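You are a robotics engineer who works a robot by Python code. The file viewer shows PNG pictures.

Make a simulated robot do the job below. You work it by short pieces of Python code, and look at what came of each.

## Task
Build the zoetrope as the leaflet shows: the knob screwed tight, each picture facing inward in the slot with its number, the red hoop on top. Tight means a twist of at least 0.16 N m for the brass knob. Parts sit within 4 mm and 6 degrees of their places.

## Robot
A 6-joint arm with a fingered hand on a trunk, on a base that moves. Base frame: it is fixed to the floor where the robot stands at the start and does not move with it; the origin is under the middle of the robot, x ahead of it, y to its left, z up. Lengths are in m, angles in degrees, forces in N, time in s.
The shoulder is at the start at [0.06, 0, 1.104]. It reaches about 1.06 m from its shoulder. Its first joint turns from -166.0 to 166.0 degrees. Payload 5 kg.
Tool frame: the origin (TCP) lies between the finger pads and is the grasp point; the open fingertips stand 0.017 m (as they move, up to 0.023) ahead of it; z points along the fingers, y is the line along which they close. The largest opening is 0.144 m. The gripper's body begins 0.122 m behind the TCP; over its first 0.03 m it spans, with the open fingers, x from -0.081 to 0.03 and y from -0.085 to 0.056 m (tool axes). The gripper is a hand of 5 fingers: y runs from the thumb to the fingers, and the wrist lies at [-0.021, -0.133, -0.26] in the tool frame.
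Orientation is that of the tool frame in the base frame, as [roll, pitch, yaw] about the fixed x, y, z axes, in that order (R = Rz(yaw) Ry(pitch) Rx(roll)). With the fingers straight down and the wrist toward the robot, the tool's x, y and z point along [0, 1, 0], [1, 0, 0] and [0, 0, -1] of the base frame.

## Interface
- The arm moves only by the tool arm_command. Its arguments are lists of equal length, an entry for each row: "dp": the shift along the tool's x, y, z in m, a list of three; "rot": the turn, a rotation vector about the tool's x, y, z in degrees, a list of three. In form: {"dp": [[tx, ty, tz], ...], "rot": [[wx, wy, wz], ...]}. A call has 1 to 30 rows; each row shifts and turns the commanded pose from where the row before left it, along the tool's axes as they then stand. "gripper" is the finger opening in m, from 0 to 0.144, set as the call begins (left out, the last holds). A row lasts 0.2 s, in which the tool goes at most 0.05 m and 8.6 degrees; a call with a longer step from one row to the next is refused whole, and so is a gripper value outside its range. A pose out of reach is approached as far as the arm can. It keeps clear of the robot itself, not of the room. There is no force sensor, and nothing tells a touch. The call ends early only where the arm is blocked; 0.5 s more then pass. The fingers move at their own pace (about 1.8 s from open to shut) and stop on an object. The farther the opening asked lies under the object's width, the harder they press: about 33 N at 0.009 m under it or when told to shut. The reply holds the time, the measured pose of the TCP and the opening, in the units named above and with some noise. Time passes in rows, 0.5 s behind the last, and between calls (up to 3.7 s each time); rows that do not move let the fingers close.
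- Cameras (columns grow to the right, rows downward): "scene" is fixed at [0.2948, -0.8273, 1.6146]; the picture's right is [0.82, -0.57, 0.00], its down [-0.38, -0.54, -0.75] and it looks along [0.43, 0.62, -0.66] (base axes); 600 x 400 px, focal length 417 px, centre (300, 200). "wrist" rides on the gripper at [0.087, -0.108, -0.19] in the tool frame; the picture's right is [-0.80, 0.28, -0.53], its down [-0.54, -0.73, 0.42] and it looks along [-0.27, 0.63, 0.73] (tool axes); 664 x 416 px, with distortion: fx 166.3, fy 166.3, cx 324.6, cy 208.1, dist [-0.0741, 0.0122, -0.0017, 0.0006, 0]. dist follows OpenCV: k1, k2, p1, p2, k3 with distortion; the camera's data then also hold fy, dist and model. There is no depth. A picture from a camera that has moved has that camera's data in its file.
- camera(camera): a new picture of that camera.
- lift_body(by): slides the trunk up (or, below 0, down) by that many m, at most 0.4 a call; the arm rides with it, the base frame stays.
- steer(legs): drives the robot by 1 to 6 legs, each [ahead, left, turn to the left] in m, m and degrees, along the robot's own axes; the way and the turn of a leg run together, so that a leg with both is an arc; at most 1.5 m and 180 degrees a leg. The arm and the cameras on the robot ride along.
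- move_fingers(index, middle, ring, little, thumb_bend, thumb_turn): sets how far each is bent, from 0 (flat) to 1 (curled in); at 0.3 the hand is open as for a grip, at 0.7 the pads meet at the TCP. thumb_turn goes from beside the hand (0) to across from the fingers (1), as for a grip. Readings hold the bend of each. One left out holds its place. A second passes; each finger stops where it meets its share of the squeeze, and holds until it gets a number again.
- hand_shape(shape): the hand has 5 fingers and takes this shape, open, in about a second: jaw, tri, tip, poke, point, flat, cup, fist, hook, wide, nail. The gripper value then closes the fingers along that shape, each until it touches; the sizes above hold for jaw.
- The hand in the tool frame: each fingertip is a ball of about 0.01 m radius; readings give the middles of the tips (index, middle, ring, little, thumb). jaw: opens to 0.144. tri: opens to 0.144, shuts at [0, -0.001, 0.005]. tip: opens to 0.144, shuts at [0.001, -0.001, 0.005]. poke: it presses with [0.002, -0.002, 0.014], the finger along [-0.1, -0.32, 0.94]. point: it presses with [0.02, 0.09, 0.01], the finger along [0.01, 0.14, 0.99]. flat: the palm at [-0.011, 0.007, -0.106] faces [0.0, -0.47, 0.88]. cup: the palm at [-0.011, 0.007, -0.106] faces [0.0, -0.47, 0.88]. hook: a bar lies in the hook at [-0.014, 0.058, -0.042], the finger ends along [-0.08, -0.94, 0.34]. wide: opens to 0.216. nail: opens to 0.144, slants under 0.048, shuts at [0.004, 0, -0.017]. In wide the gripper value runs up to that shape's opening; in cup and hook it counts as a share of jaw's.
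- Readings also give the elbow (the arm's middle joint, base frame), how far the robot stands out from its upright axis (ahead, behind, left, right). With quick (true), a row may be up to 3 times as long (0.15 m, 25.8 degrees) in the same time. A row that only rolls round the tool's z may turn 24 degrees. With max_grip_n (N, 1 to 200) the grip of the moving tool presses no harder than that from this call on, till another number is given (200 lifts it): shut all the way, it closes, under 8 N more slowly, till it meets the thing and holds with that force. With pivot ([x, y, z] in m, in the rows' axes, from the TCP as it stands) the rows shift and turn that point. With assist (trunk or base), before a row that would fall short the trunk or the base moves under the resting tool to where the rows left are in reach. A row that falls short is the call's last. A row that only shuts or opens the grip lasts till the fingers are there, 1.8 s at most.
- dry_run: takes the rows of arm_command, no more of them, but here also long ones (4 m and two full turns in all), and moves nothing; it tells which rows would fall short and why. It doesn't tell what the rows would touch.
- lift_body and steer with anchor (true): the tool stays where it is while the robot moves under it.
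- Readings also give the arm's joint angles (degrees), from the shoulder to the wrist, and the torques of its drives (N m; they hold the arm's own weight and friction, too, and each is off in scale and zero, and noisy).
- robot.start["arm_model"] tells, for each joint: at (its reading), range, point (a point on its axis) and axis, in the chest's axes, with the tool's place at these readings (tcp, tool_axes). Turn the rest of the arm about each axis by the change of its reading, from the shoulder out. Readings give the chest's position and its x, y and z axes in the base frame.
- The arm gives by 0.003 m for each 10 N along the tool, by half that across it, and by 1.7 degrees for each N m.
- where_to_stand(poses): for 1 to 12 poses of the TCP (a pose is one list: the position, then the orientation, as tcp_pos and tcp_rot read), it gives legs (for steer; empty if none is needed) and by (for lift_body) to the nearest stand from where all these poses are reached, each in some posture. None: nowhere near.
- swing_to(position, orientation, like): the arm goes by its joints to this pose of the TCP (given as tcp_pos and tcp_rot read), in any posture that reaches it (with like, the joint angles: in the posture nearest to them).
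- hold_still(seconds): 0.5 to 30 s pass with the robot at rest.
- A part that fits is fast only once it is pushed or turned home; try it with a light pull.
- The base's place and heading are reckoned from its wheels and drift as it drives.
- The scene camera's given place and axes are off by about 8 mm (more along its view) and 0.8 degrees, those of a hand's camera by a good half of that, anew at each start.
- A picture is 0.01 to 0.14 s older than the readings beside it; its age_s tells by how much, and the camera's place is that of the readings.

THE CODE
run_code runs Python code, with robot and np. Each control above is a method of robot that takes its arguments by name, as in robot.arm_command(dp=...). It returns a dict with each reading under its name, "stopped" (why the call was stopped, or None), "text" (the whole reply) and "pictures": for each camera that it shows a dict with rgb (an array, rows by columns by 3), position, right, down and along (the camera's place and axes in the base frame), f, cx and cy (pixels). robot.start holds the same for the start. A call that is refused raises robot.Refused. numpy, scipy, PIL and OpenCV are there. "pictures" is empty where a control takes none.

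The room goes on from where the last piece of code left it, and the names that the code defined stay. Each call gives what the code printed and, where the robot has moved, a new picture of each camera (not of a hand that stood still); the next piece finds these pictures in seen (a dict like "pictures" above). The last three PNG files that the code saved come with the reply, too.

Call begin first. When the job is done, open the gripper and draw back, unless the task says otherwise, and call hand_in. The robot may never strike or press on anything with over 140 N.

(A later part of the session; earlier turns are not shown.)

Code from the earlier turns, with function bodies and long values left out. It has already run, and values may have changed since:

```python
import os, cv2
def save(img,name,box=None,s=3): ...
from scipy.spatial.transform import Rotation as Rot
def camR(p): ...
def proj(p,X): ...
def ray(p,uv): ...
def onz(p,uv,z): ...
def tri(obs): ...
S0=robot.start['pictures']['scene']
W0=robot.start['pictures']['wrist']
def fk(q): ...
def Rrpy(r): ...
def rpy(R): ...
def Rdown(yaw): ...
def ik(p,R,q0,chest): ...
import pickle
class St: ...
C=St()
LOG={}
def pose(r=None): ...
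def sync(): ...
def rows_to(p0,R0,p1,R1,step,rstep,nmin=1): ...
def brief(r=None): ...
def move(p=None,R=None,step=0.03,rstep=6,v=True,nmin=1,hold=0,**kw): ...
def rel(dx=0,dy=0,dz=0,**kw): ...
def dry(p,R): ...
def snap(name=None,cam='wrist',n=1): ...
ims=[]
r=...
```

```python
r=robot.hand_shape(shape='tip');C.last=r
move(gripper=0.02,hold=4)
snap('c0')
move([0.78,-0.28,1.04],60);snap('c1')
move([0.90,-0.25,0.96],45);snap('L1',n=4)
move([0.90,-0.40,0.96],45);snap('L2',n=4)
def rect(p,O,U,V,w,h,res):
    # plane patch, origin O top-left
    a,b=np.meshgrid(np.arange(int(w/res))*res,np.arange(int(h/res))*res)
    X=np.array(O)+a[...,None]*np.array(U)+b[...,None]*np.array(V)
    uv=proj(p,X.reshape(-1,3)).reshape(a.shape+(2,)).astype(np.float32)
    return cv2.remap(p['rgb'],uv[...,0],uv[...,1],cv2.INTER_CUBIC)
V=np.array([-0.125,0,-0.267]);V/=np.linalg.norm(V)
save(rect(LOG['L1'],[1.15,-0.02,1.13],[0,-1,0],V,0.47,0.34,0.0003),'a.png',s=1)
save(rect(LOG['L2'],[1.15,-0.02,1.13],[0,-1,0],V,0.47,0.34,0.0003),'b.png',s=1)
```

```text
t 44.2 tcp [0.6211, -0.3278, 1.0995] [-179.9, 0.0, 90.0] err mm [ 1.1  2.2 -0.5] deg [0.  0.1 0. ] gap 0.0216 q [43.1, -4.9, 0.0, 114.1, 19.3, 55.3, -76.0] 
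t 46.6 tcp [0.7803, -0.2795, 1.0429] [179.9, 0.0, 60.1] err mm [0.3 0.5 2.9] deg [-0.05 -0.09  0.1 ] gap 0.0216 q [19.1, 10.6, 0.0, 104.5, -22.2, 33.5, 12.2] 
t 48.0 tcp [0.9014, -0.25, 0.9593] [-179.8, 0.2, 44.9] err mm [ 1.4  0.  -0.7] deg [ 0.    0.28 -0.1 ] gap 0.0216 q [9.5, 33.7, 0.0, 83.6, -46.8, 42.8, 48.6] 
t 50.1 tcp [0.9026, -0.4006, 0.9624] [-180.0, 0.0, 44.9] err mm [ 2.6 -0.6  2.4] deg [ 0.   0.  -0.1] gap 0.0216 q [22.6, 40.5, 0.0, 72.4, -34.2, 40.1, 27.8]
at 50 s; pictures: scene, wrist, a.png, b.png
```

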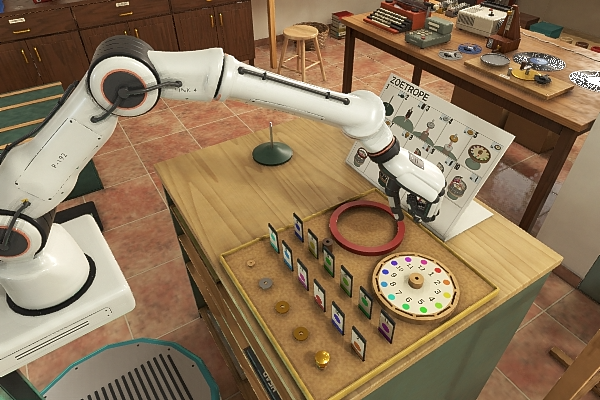

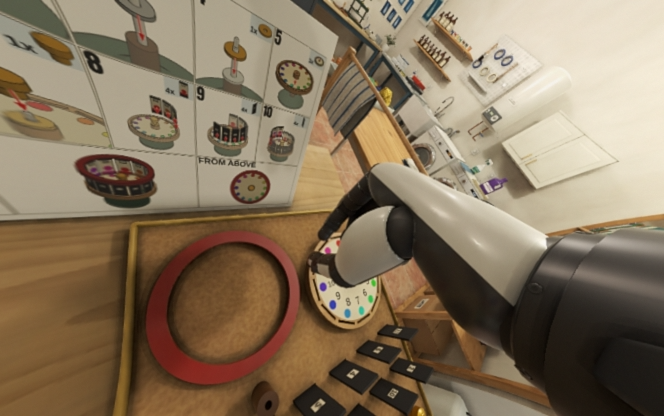

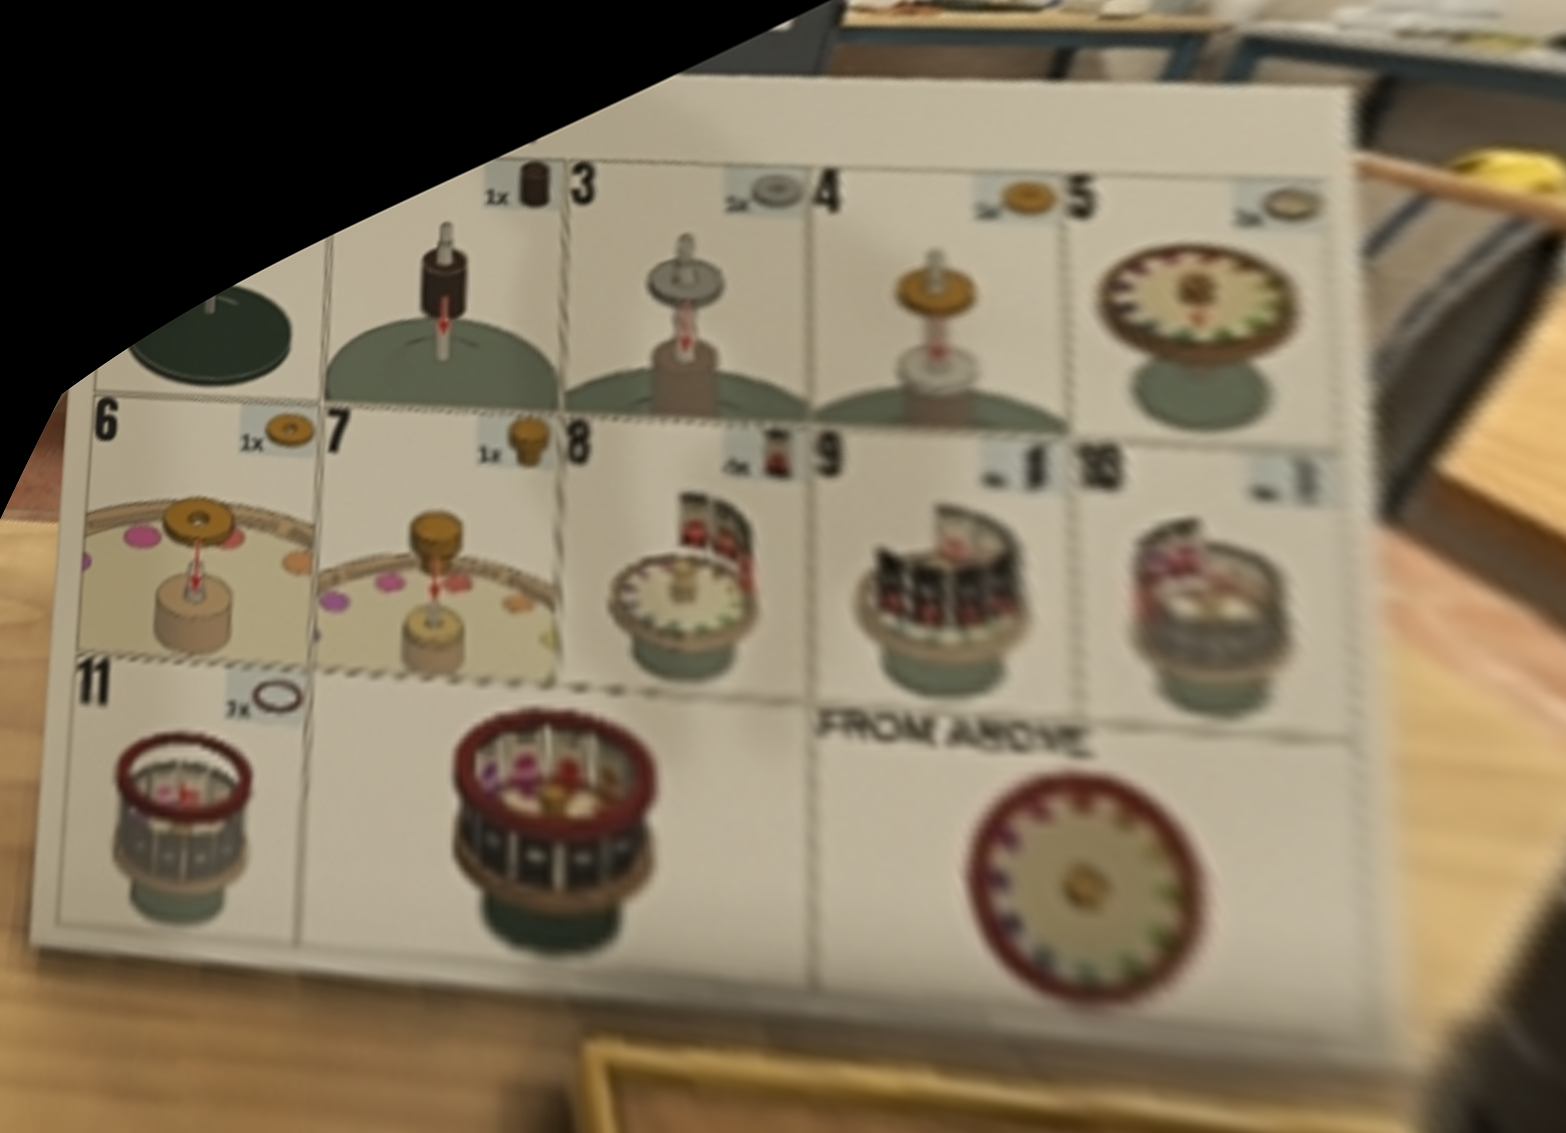

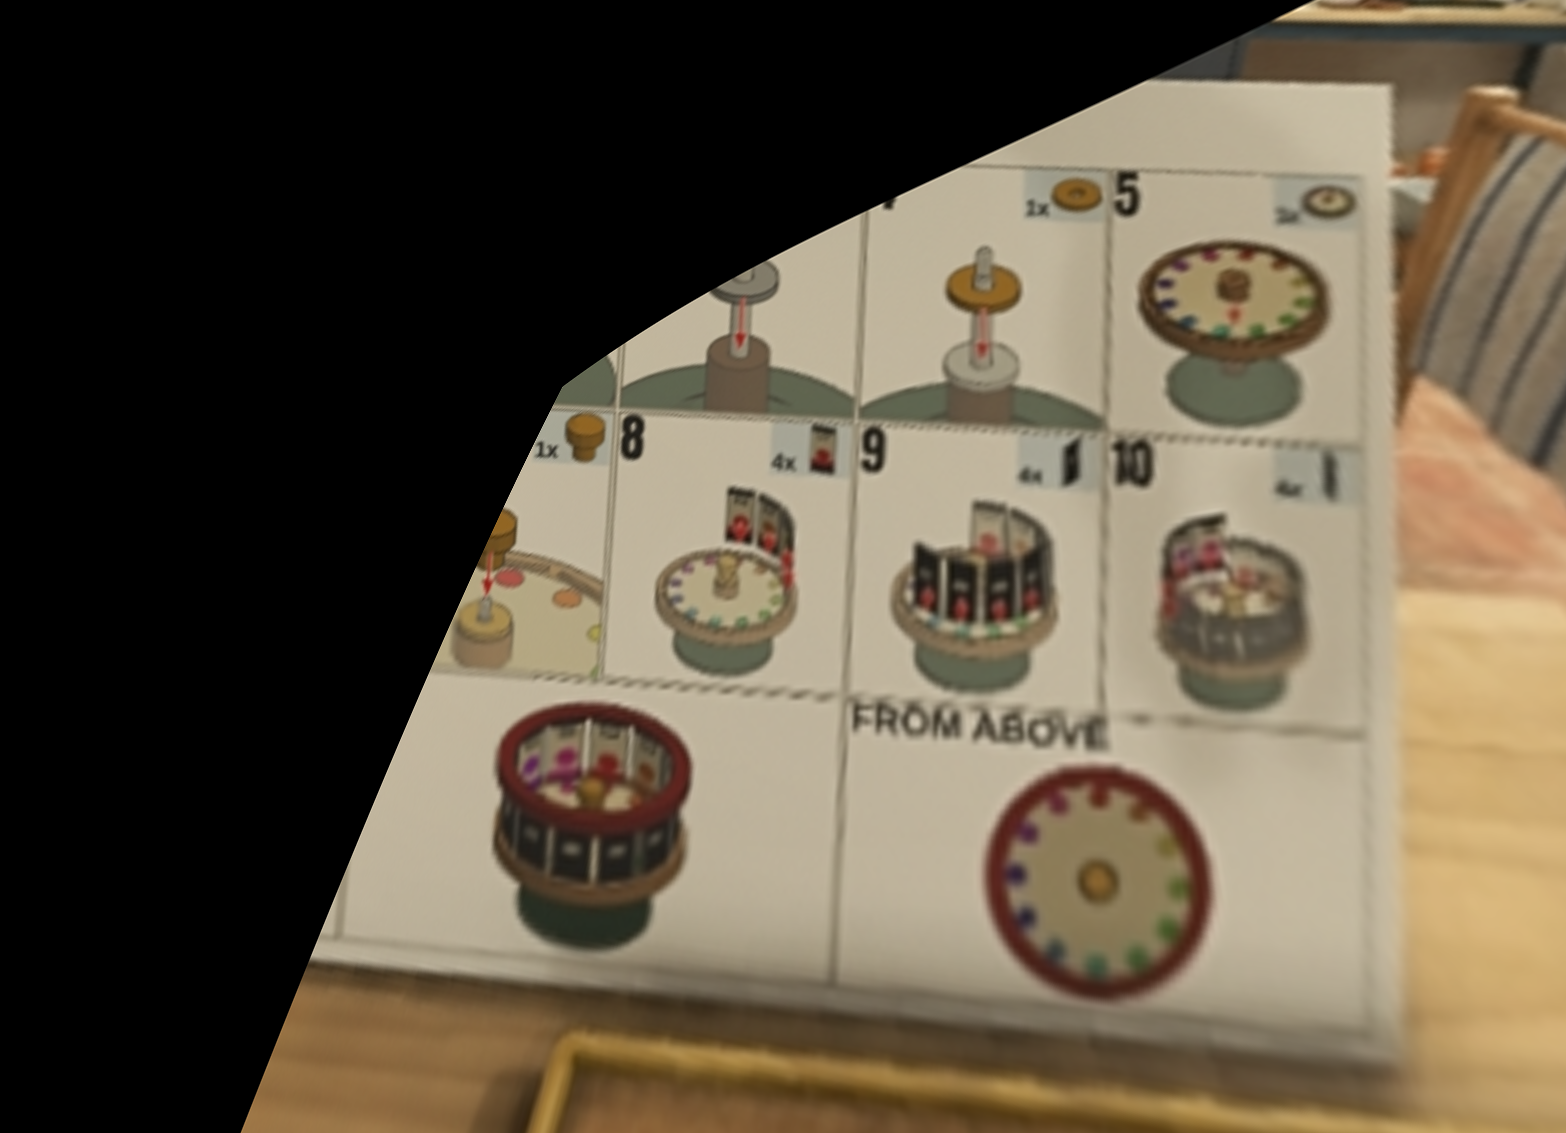

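```python
views=[([0.88,-0.56,0.97],45),([0.82,-0.58,0.98],75),([0.76,-0.56,0.99],100),([0.74,-0.50,1.0],130),([0.72,-0.47,1.02],160),([0.70,-0.60,1.04],110),([0.85,-0.58,1.06],40),([0.88,-0.50,1.0],10),([0.72,-0.5,0.99],30),([0.6,-0.55,0.97],70),([0.58,-0.44,0.97],90),([0.58,-0.33,0.97],110),([0.68,-0.33,0.99],40)]
for i,(p,y) in enumerate(views):
    t=dry(p,y)
    if not t.startswith('every'): print(i,t);continue
    move(p,y,hold=2);snap('d%d'%i,n=2)
def sheet(names,fn,cols=3,s=1):
    ims=[LOG[n]['rgb'].copy() for n in names if n in LOG]
    while len(ims)%cols: ims.append(ims[0]*0)
    save(np.vstack([np.hstack(ims[i:i+cols]) for i in range(0,len(ims),cols)]),fn,s=s)
sheet(['d%d'%i for i in range(6)],'a.png');sheet(['d%d'%i for i in range(6,13)],'b.png')
```

```text
t 51.8 tcp [0.8807, -0.5596, 0.971] [-179.8, 0.0, 44.9] err mm [0.7 0.4 1. ] deg [ 0.14  0.14 -0.1 ] gap 0.0216 q [35.2, 52.0, 0.0, 51.3, -21.2, 47.1, 2.4] 
t 53.4 tcp [0.8219, -0.5795, 0.9817] [179.8, 0.0, 75.0] err mm [1.9 0.5 1.7] deg [-0.05 -0.19 -0.  ] gap 0.0216 q [44.9, 49.3, 0.0, 54.8, 11.0, 52.9, -56.8] 
t 54.9 tcp [0.7607, -0.56, 0.9914] [179.6, -0.1, 100.2] err mm [0.7 0.  1.4] deg [ 0.17 -0.38  0.2 ] gap 0.0216 q [50.3, 47.0, 0.0, 57.1, 17.2, 71.7, -94.6] 
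t 56.4 tcp [0.7423, -0.4998, 1.0006] [179.8, 0.1, 129.9] err mm [2.3 0.2 0.6] deg [ 0.05 -0.22 -0.1 ] gap 0.0216 q [48.9, 49.4, 0.0, 51.9, 8.8, 96.2, -125.2] 
t 58.2 tcp [0.7216, -0.4676, 1.0217] [179.8, 0.0, 160.0] err mm [1.6 2.4 1.7] deg [ 0.19 -0.07 -0.  ] gap 0.0216 q [46.4, 58.6, 0.0, 33.0, -14.1, 131.7, -160.6] 
t 60.8 tcp [0.7028, -0.6015, 1.0417] [179.9, 0.1, 109.8] err mm [ 2.8 -1.5  1.7] deg [-0.06 -0.13 -0.2 ] gap 0.0216 q [56.4, 51.4, 0.0, 42.8, 8.5, 93.7, -109.6] 
t 63.7 tcp [0.8517, -0.5804, 1.0627] [-179.9, 0.0, 39.8] err mm [ 1.7 -0.4  2.7] deg [ 0.08  0.06 -0.2 ] gap 0.0216 q [36.9, 47.9, 0.0, 45.8, -26.0, 59.0, 1.5] 
t 65.2 tcp [0.8819, -0.5007, 1.0014] [179.9, -0.4, 9.8] err mm [ 1.9 -0.7  1.4] deg [-0.03 -0.41 -0.2 ] gap 0.0216 q [25.1, 51.7, 0.0, 47.9, -54.2, 72.3, 46.8] 
t 66.9 tcp [0.7229, -0.4989, 0.9913] [179.5, -0.1, 29.9] err mm [2.9 1.1 1.3] deg [-0.38 -0.34 -0.1 ] gap 0.0216 q [35.7, 22.6, 0.0, 96.2, -39.2, 34.5, 38.0] 
t 68.7 tcp [0.6029, -0.5501, 0.9718] [-179.9, -0.1, 70.2] err mm [ 2.9 -0.1  1.8] deg [0.13 0.06 0.2 ] gap 0.0216 q [58.3, 21.5, 0.0, 100.6, 30.9, 40.1, -78.5] 
t 70.0 tcp [0.5819, -0.4396, 0.9731] [179.8, 0.2, 89.7] err mm [1.9 0.4 3.1] deg [-0.2 -0.2 -0.3] gap 0.0216 q [56.4, 12.1, 0.0, 113.8, 35.3, 49.3, -102.6] 
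t 71.6 tcp [0.582, -0.3276, 0.9704] [180.0, 0.1, 109.9] err mm [2.  2.4 0.4] deg [-0.09 -0.03 -0.1 ] gap 0.0216 q [49.7, 6.0, 0.0, 121.6, 32.9, 57.4, -116.5] 
t 74.5 tcp [0.683, -0.3282, 0.9926] [-179.8, 0.0, 40.0] err mm [3.  1.8 2.6] deg [0.15 0.13 0.  ] gap 0.0216 q [23.6, 4.4, 0.0, 119.9, -44.5, 30.6, 47.6]
at 75 s; pictures: scene, wrist, a.png, b.png
```

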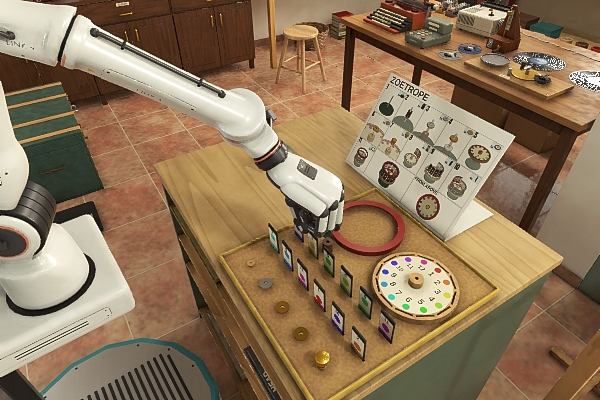

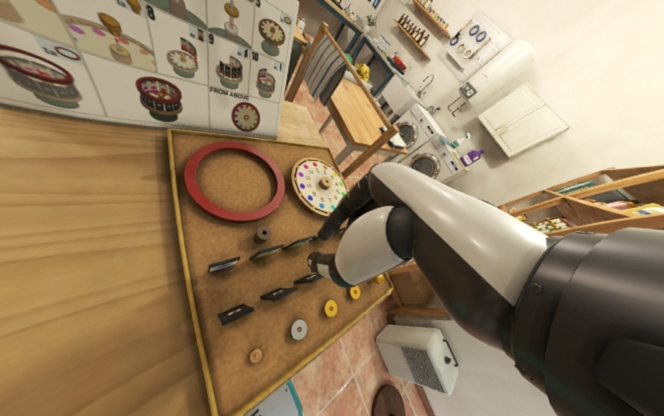

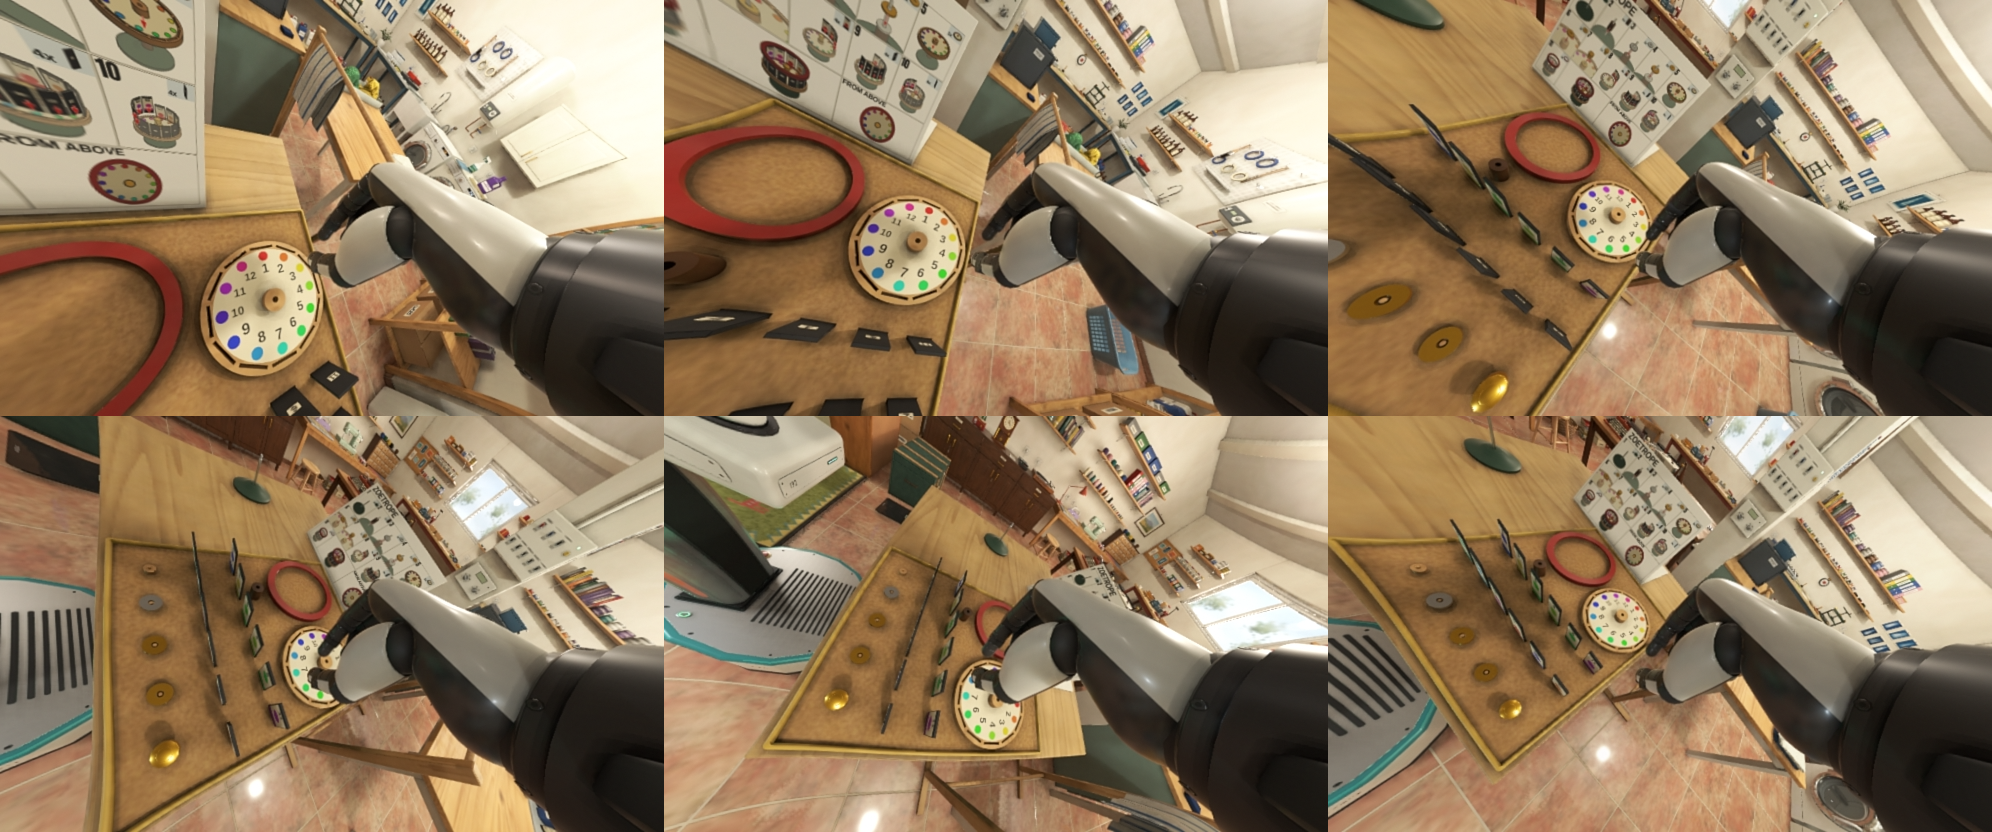

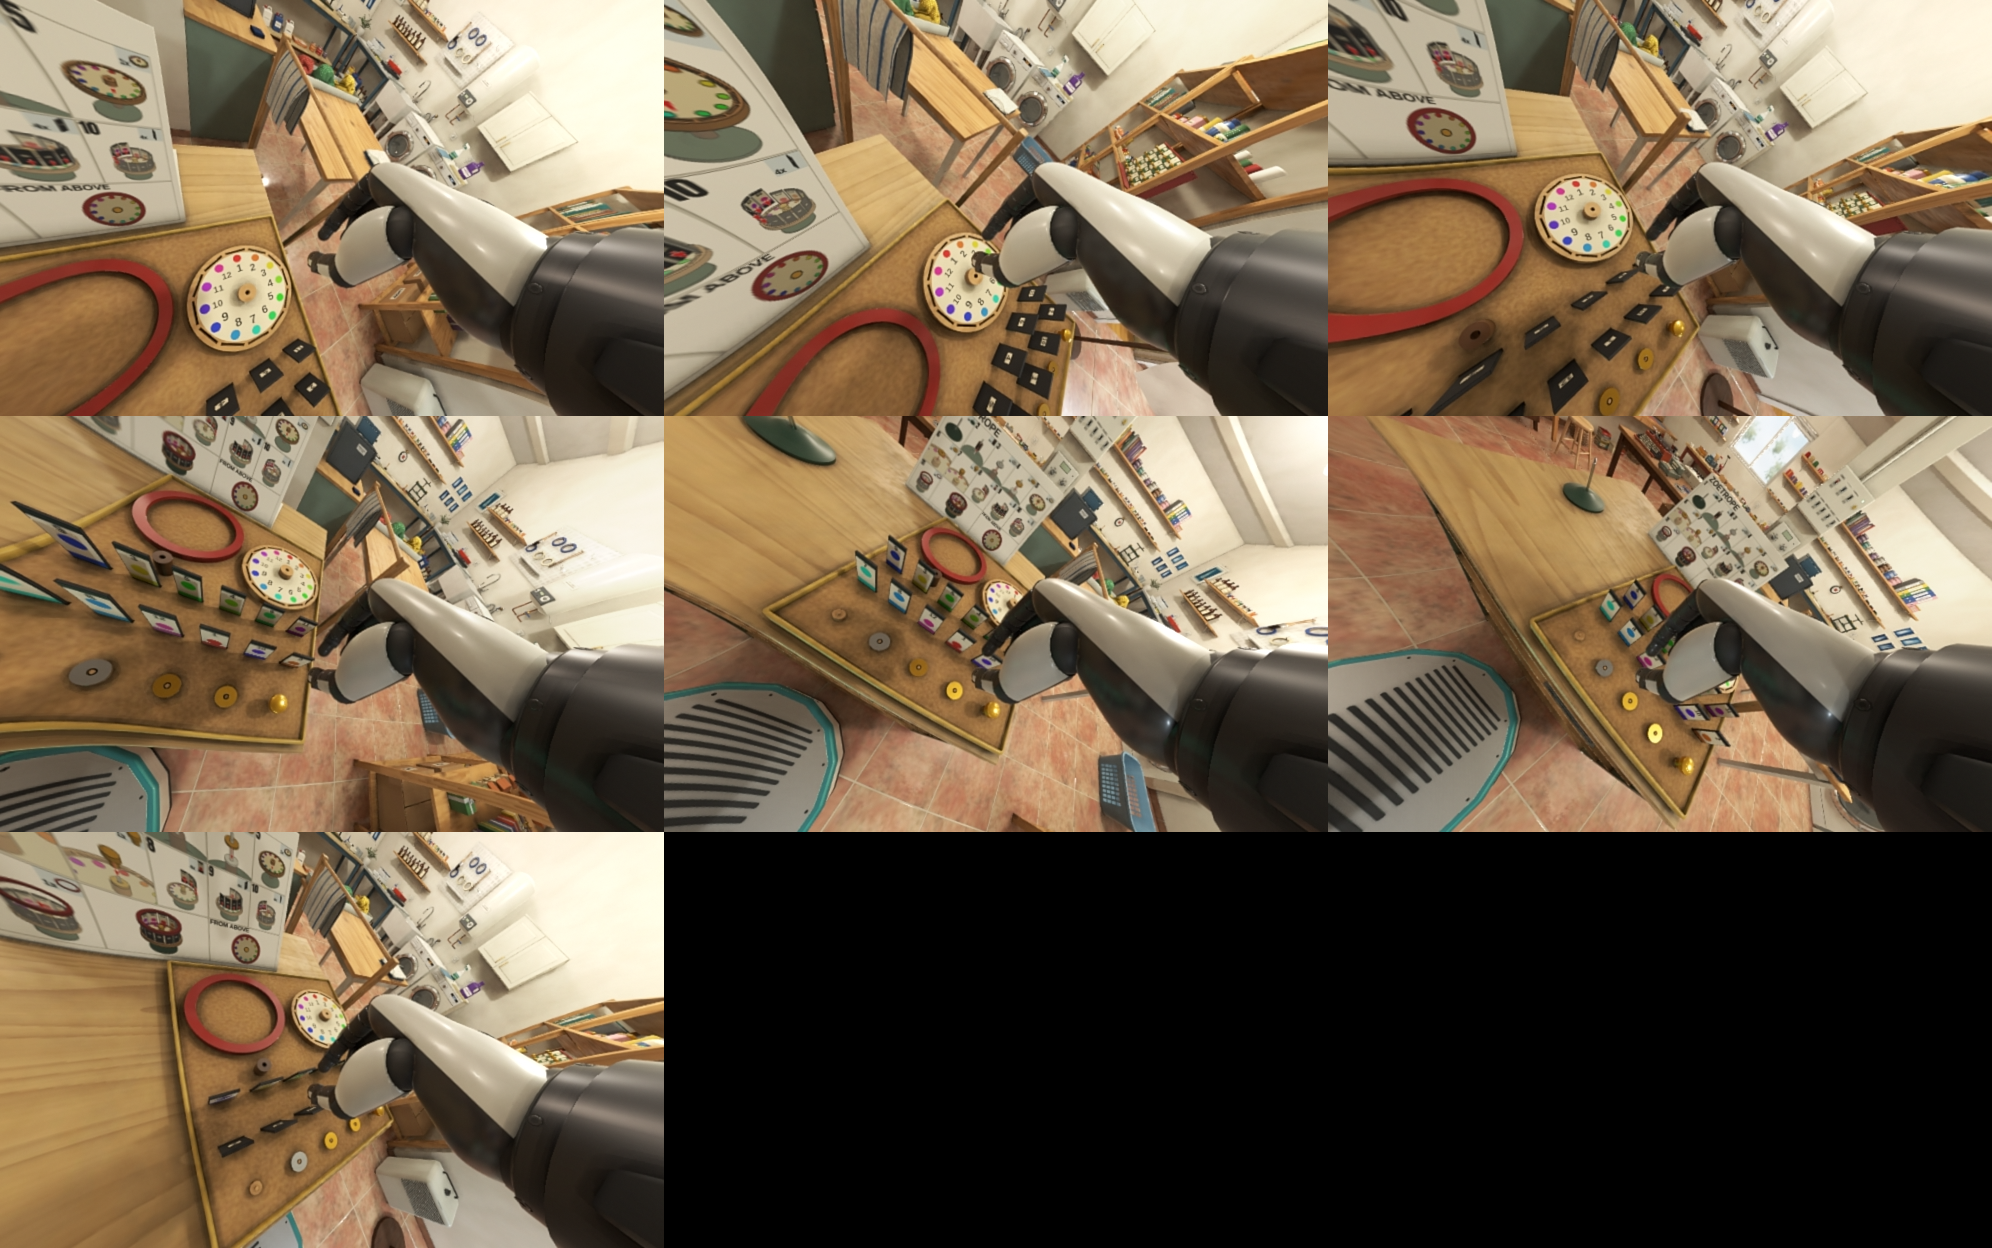

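```python
move([0.7,-0.2,1.03],60)
views=[([0.78,-0.05,1.0],60),([0.84,0.02,1.02],45),([0.85,0.05,1.02],15),([0.80,0.06,1.02],90),([0.76,0.06,1.0],130),([0.78,0.12,1.02],165),([0.85,0.12,1.01],130),([0.85,0.12,1.01],90),([0.85,0.12,1.01],45),([0.72,0.10,1.03],90),([0.68,-0.05,1.0],110)]
for i,(p,y) in enumerate(views):
    t=dry(p,y)
    if not t.startswith('every'): print(i,t);continue
    move(p,y,hold=2);snap('s%d'%i,n=2)
snap('S1','scene',n=8)
sheet(['s%d'%i for i in range(11)],'a.png')
```

```text
t 76.7 tcp [0.7018, -0.1971, 1.0323] [-179.9, -0.1, 59.9] err mm [1.8 2.9 2.3] deg [ 0.14  0.04 -0.1 ] gap 0.0214 q [11.7, -3.6, 0.0, 122.9, -32.3, 31.5, 28.6] 
t 78.8 tcp [0.7806, -0.0491, 1.0021] [-179.9, 0.0, 59.9] err mm [0.6 0.9 2.1] deg [ 0.05  0.09 -0.1 ] gap 0.0214 q [-8.3, 10.0, 0.0, 111.8, -51.3, 40.2, 57.4] 
t 80.9 tcp [0.8408, 0.019, 1.0201] [179.8, 0.2, 45.0] err mm [ 0.8 -1.   0.1] deg [-0.28  0.    0.  ] gap 0.0214 q [-17.2, 23.5, 0.0, 90.6, -58.5, 63.8, 66.2] 
t 82.4 tcp [0.8517, 0.0518, 1.0216] [179.7, -0.5, 14.9] err mm [1.7 1.8 1.6] deg [-0.16 -0.56 -0.1 ] gap 0.0214 q [-21.9, 37.7, 0.0, 68.5, -66.9, 97.0, 76.3] 
t 86.1 tcp [0.8009, 0.0607, 1.0222] [179.9, 0.3, 90.0] err mm [0.9 0.7 2.2] deg [-0.3 -0.1  0. ] gap 0.0214 q [-12.9, 11.5, 0.0, 106.7, -25.7, 30.6, 18.7] 
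t 88.1 tcp [0.7615, 0.0612, 1.0013] [-179.9, 0.0, 130.2] err mm [1.5 1.2 1.3] deg [-0.06  0.08  0.2 ] gap 0.0214 q [-3.2, 12.2, 0.0, 108.9, 29.6, 40.0, -75.9] 
t 89.7 tcp [0.7811, 0.1191, 1.0227] [-180.0, 0.3, 165.1] err mm [ 1.1 -0.9  2.7] deg [-0.08 -0.29  0.1 ] gap 0.0214 q [-5.4, 25.1, 0.0, 87.8, 21.6, 69.9, -108.1] 
t 91.6 tcp [0.8499, 0.1202, 1.0106] [-179.9, 0.0, 130.0] err mm [-0.1  0.2  0.6] deg [-0.06  0.08 -0.  ] gap 0.0214 q [-8.7, 25.6, 0.0, 88.9, 20.2, 42.8, -62.9] 
t 93.6 tcp [0.8515, 0.1196, 1.0112] [-179.9, 0.1, 90.1] err mm [ 1.5 -0.4  1.2] deg [-0.1  0.1  0.1] gap 0.0214 q [-17.6, 22.0, 0.0, 94.0, -30.0, 35.0, 23.6] 
t 95.7 tcp [0.8514, 0.1196, 1.0108] [179.7, 0.1, 44.9] err mm [ 1.4 -0.4  0.8] deg [-0.28 -0.14 -0.1 ] gap 0.0214 q [-25.9, 31.2, 0.0, 80.3, -60.7, 72.5, 68.6] 
t 98.2 tcp [0.7205, 0.1023, 1.0307] [179.7, 0.2, 89.9] err mm [0.5 2.3 0.7] deg [-0.2 -0.3 -0.1] gap 0.0214 q [-20.7, 1.3, 0.0, 117.9, -35.7, 32.6, 32.8] 
t 100.0 tcp [0.6812, -0.0502, 1.0019] [179.7, 0.0, 110.1] err mm [ 1.2 -0.2  1.9] deg [ 0.1  -0.28  0.1 ] gap 0.0214 q [7.2, -3.9, 0.0, 128.2, 30.3, 31.0, -65.4]
at 100 s; pictures: scene, wrist, a.png
```

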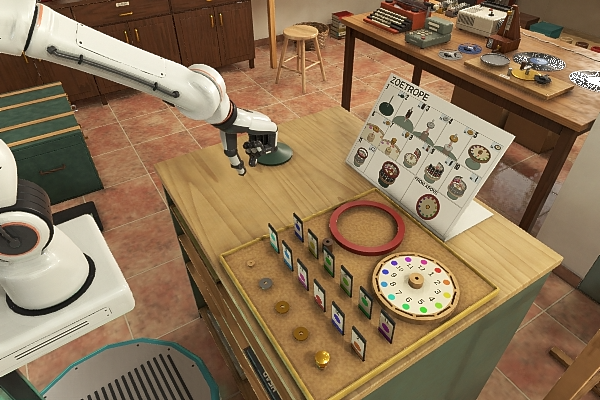

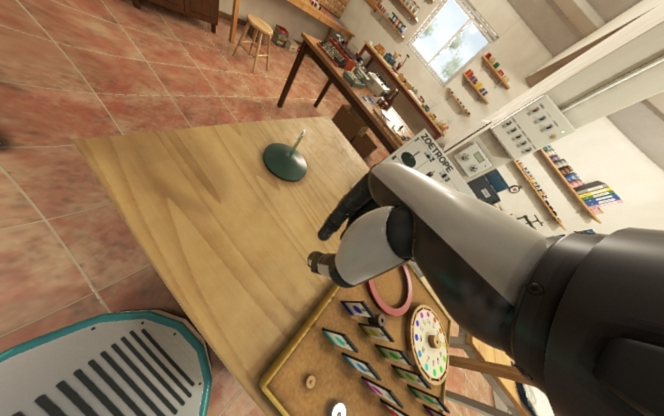

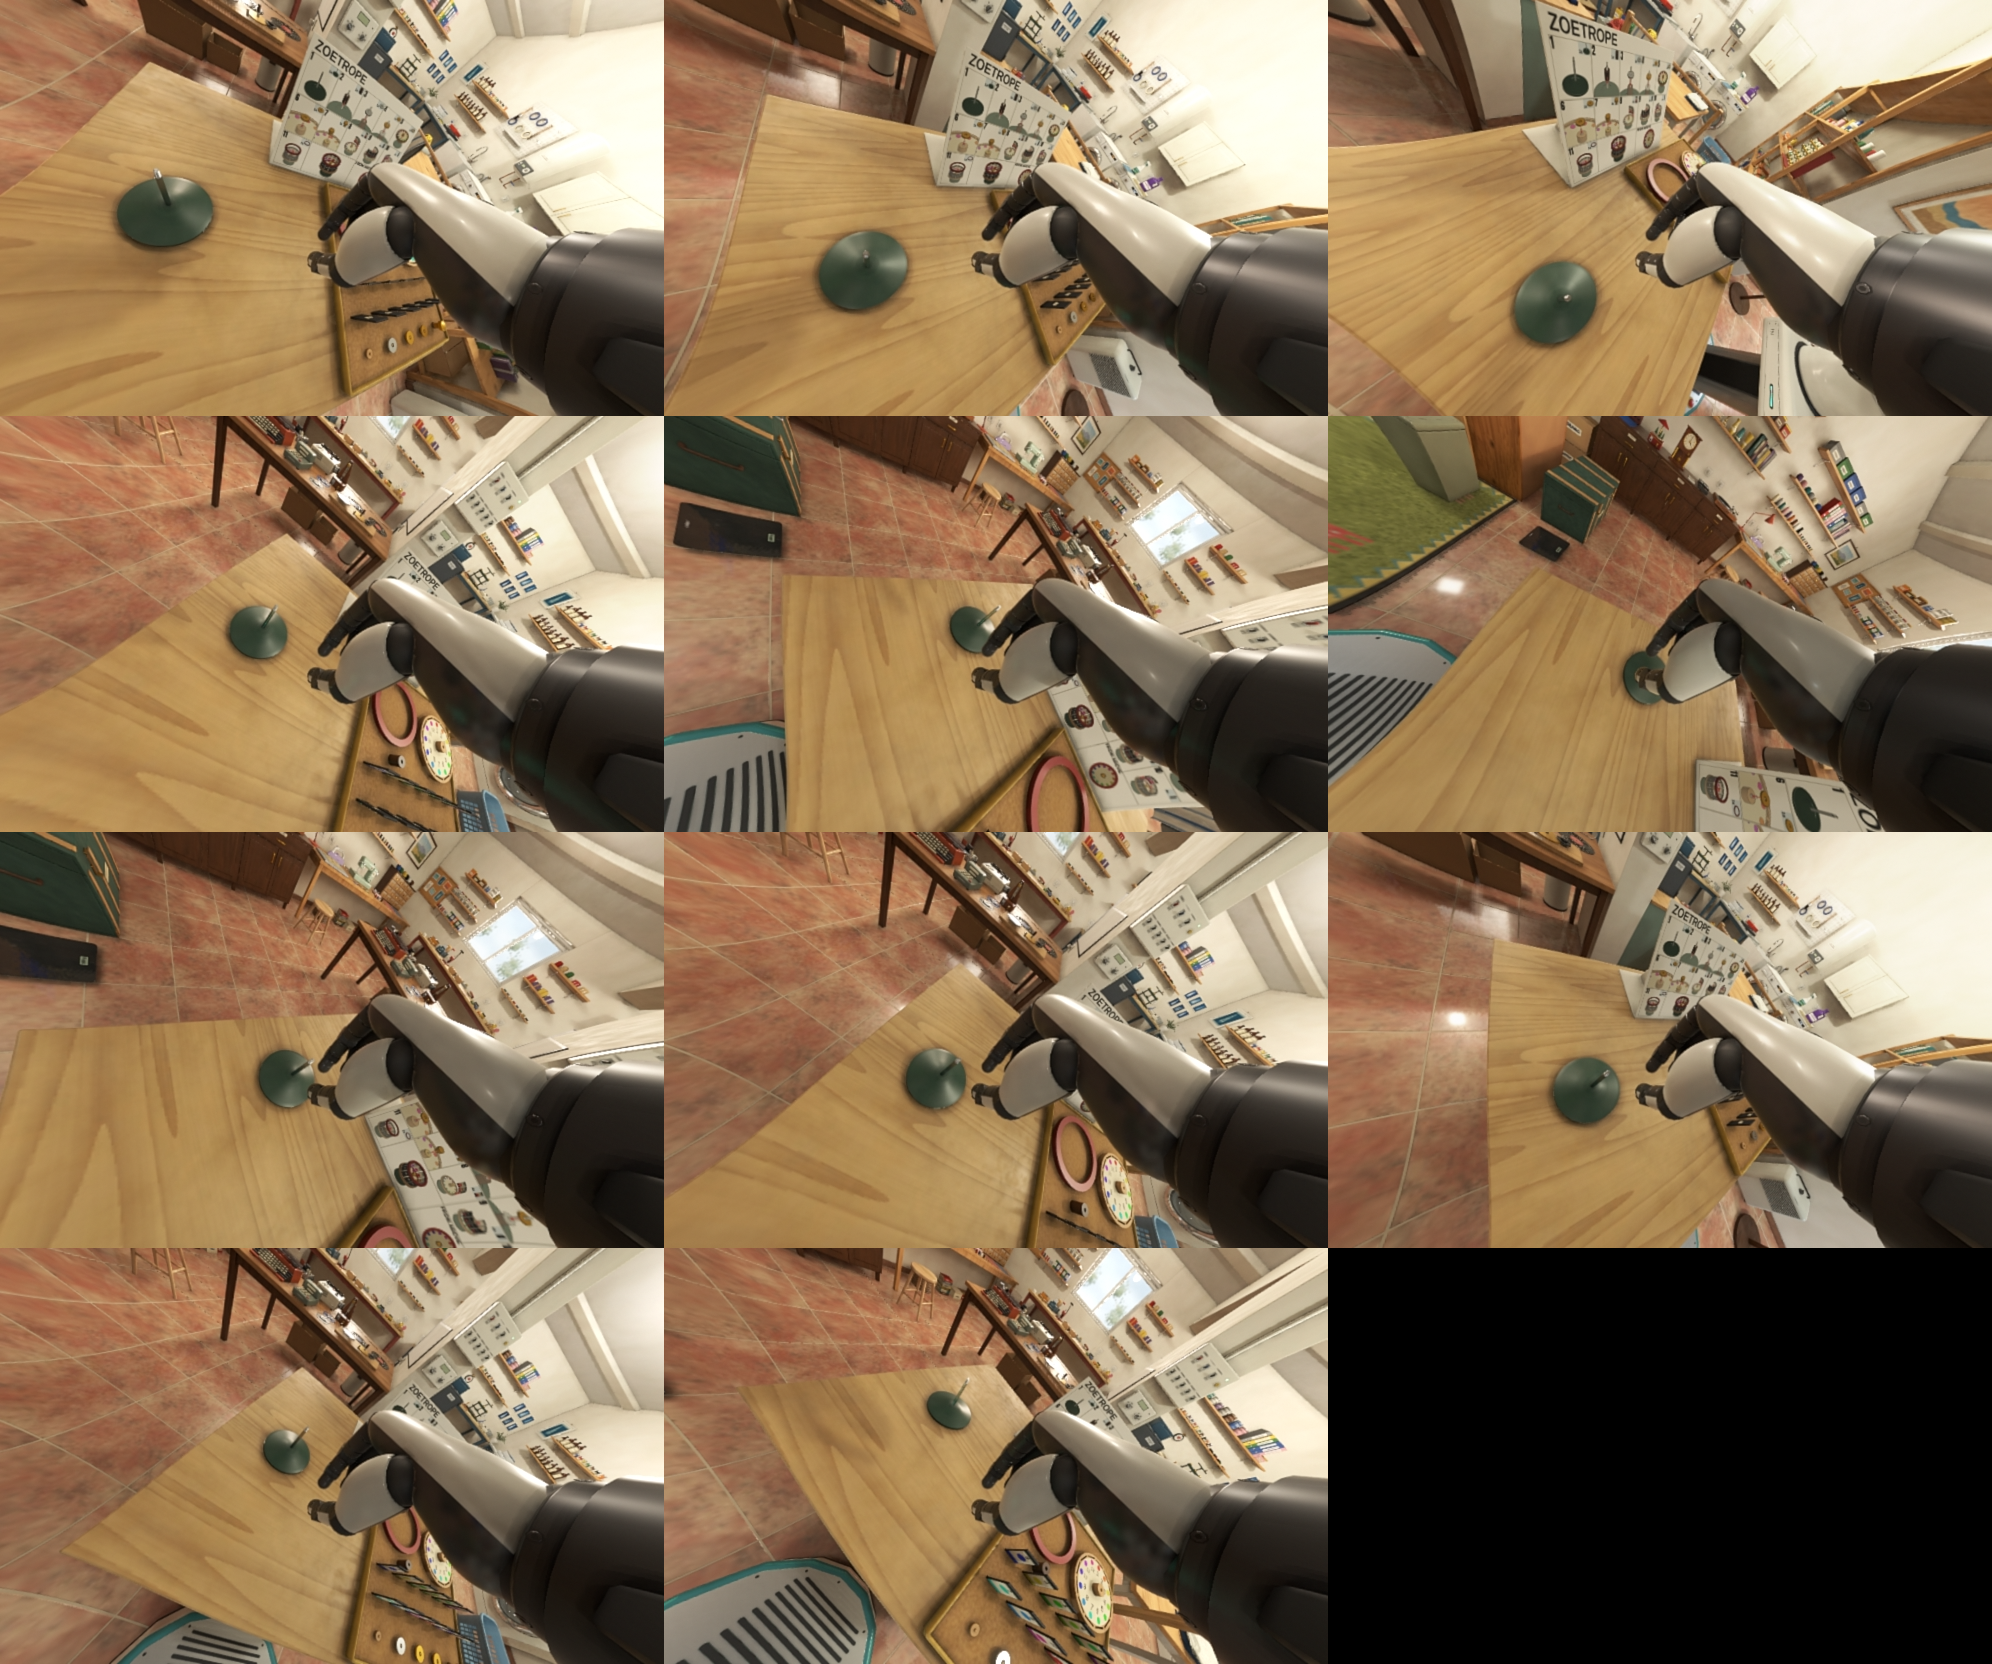

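```python
def top(p,c,z,half,res):
    # top view: picture up = +x, left = +y
    return rect(p,[c[0]+half,c[1]+half,z],[0,-1,0],[-1,0,0],2*half,2*half,res)
def topxy(c,half,res,uv):
    uv=np.atleast_2d(uv);return np.stack([c[0]+half-uv[:,1]*res,c[1]+half-uv[:,0]*res],1)
def grid(ims,fn,cols=4,labels=None):
    ims=[np.ascontiguousarray(i).copy() for i in ims]
    if labels:
        for i,l in zip(ims,labels): cv2.putText(i,str(l),(4,18),0,0.6,(255,255,255),2);cv2.putText(i,str(l),(4,18),0,0.6,(0,0,0),1)
    while len(ims)%cols: ims.append(ims[0]*0)
    save(np.vstack([np.hstack(ims[i:i+cols]) for i in range(0,len(ims),cols)]),fn,s=1)
dc=onz(S0,[(416,287)],0.865)[0];print(dc)
names=[n for n in LOG if n[0] in 'dcLS']+['s3','s7','s9','s10']
grid([top(LOG[n],dc,0.865,0.12,0.0007) for n in names],'a.png',6,names)
pickle.dump(LOG,open('log.pkl','wb'))
```

```text
[ 0.8305 -0.5085  0.865 ]
at 100 s; pictures: none, as the robot has not moved
```

View /workdir/runs/start0/a.png

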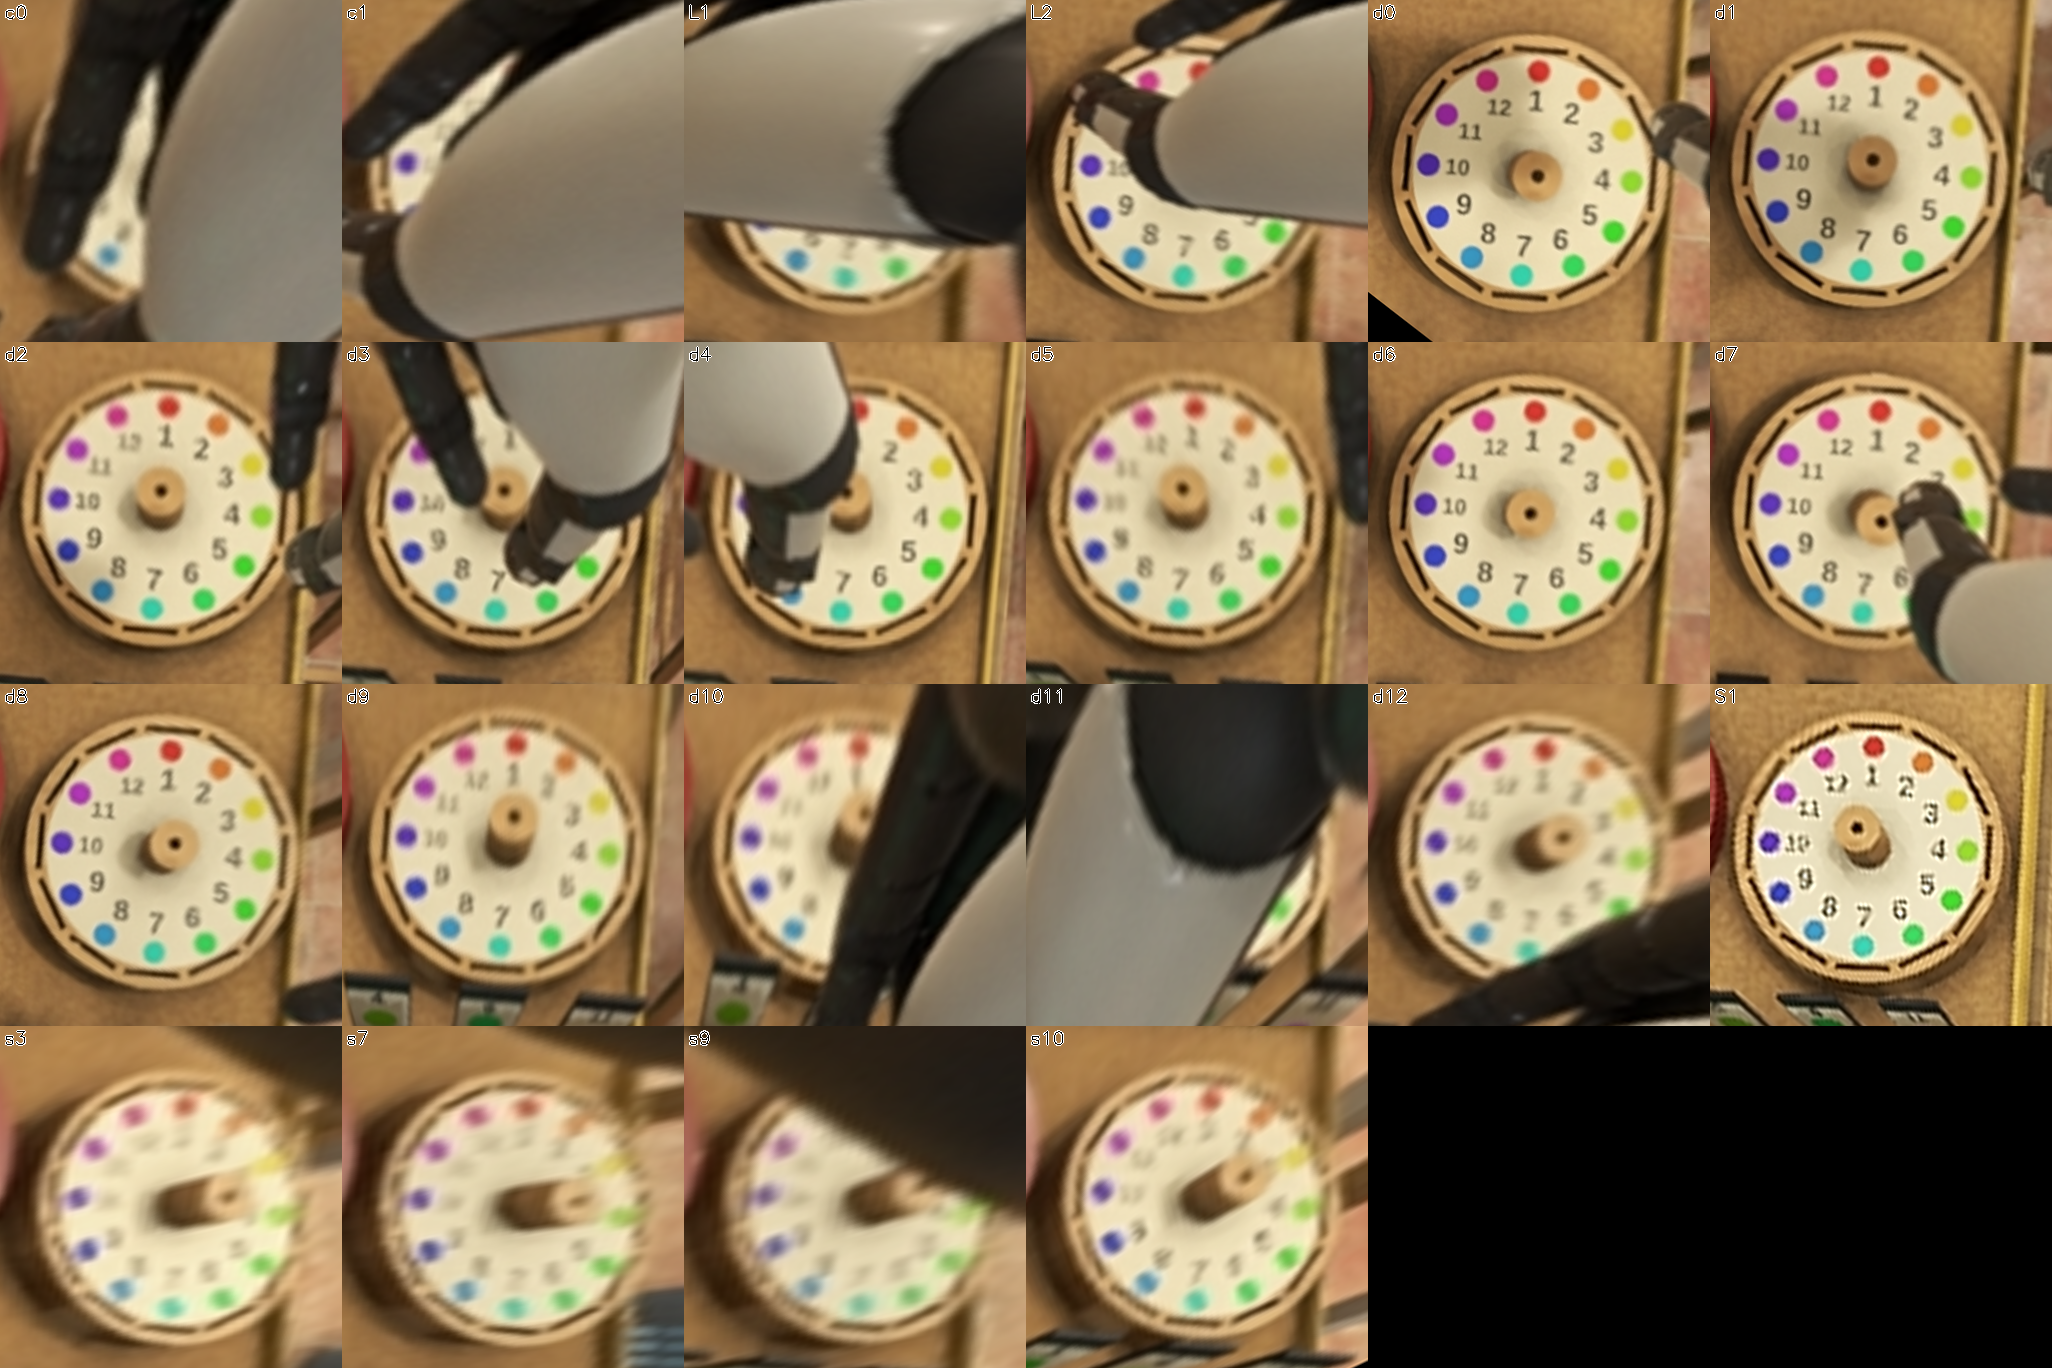

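```python
def dotfind(p,X,rad=0.0105,it=4):
    # centroid of a coloured dot on cream, lying in plane z=X[2]
    X=np.array(X,float);res=0.0003;half=0.0135
    for k in range(it):
        im=top(p,X,X[2],half,res).astype(float);n=im.shape[0]
        yy,xx=np.mgrid[:n,:n];c=half/res;rr=np.hypot(xx-c,yy-c)*res
        ch=im/(im.sum(2,keepdims=True)+1)
        ring=(rr>0.0095)&(rr<0.0115)
        bg=np.median(im[ring],0);bgc=bg/bg.sum()
        # use darkest-channel absorption
        fg=np.median(im[rr<0.004],0)
        d=fg-bg
        if k==0:
            w=np.linalg.norm(ch-bgc,axis=2)
            w=np.clip(w-0.4*w[rr<0.012].max(),0,None)*(rr<0.012)
        else:
            a=((im-bg)@d)/(d@d+1e-6)
            w=np.clip((a-0.3)/0.4,0,1)*(rr<rad)
        if w.sum()<1e-6: return None
        u=(w*xx).sum()/w.sum();v=(w*yy).sum()/w.sum()
        X[:2]=topxy(X,half,res,[u,v])[0]
    area=w.sum()*res*res;r=np.sqrt(area/np.pi)
    dark=(im.max(2)<0.42*bg.max())[rr<0.0115].mean()
    ok=0.0062<r<0.0088 and dark<0.02 and bg.max()>110 and fg.max()-fg.min()>50
    return (proj(p,X)[0],X,r) if ok else None
def dotpos(c,th,r=0.0712):
    a=np.radians(th-30*np.arange(12));return np.array(c)+np.stack([r*np.cos(a),r*np.sin(a),0*a],1)
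OBS=[]
for n in ['L2','d0','d1','d2','d3','d4','d5','d6','d7','d8','d9','d10','d12','s3','s7','s10','S1']:
    c0=[0.8315,-0.503,0.865] if n[0]!='S' else [0.834,-0.499,0.865]
    if n[0]=='s': c0=[0.825,-0.511,0.865]
    o=[dotfind(LOG[n],X) for X in dotpos(c0,-4.7)]
    for k,x in enumerate(o):
        if x: OBS.append((n,k,x[0]))
    print(n,[k+1 for k,x in enumerate(o) if x],np.mean([x[2] for x in o if x]).round(4))
# nominal hand-eye
for n in ['d0','d3','s2']:
    p=LOG[n];print(p['tR'].T@(p['position']-p['tp']),(camR(p)@p['tR']).round(4).tolist())
```

```text
L2 [1, 6, 7, 8, 9, 10] 0.0072
d0 [1, 2, 3, 4, 5, 6, 7, 8, 9, 10, 11, 12] 0.0077
d1 [1, 2, 3, 4, 5, 6, 7, 8, 9, 10, 11, 12] 0.0076
d2 [1, 2, 3, 4, 5, 6, 7, 8, 9, 10, 11, 12] 0.0073
d3 [5, 6, 7, 8, 9, 10] 0.0073
d4 [2, 3, 4, 5, 6, 7] 0.0072
d5 [1, 2, 3, 4, 5, 6, 7, 8, 9, 10, 11, 12] 0.007
d6 [1, 2, 3, 4, 5, 6, 7, 8, 9, 10, 11, 12] 0.0075
d7 [1, 2, 3, 7, 8, 9, 10, 11, 12] 0.0074
d8 [1, 2, 3, 4, 5, 6, 7, 8, 9, 10, 11, 12] 0.0073
d9 [1, 2, 3, 4, 5, 6, 9, 10, 11, 12] 0.0071
d10 [1, 9, 10, 11, 12] 0.0068
d12 [1, 2, 3, 4, 8, 9, 10, 11, 12] 0.0071
s3 [1, 2, 3, 4, 5, 6, 7, 11, 12] 0.0072
s7 [1, 2, 3, 4, 5, 6, 7, 11, 12] 0.0072
s10 [1, 2, 3, 4, 5, 6, 9, 10, 11, 12] 0.0073
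S1 [1, 2, 3, 4, 5, 10, 11, 12] 0.0074
[ 0.0851 -0.1089 -0.1906] [[-0.7958, 0.2846, -0.5346], [-0.5438, -0.7245, 0.4237], [-0.2666, 0.6278, 0.7312]]
[ 0.0879 -0.1083 -0.19  ] [[-0.798, 0.282, -0.5325], [-0.5408, -0.7251, 0.4265], [-0.2658, 0.6283, 0.7312]]
[ 0.0879 -0.1065 -0.1896] [[-0.7962, 0.2834, -0.5345], [-0.5419, -0.7271, 0.4217], [-0.2691, 0.6254, 0.7325]]
at 100 s; pictures: none, as the robot has not moved
```

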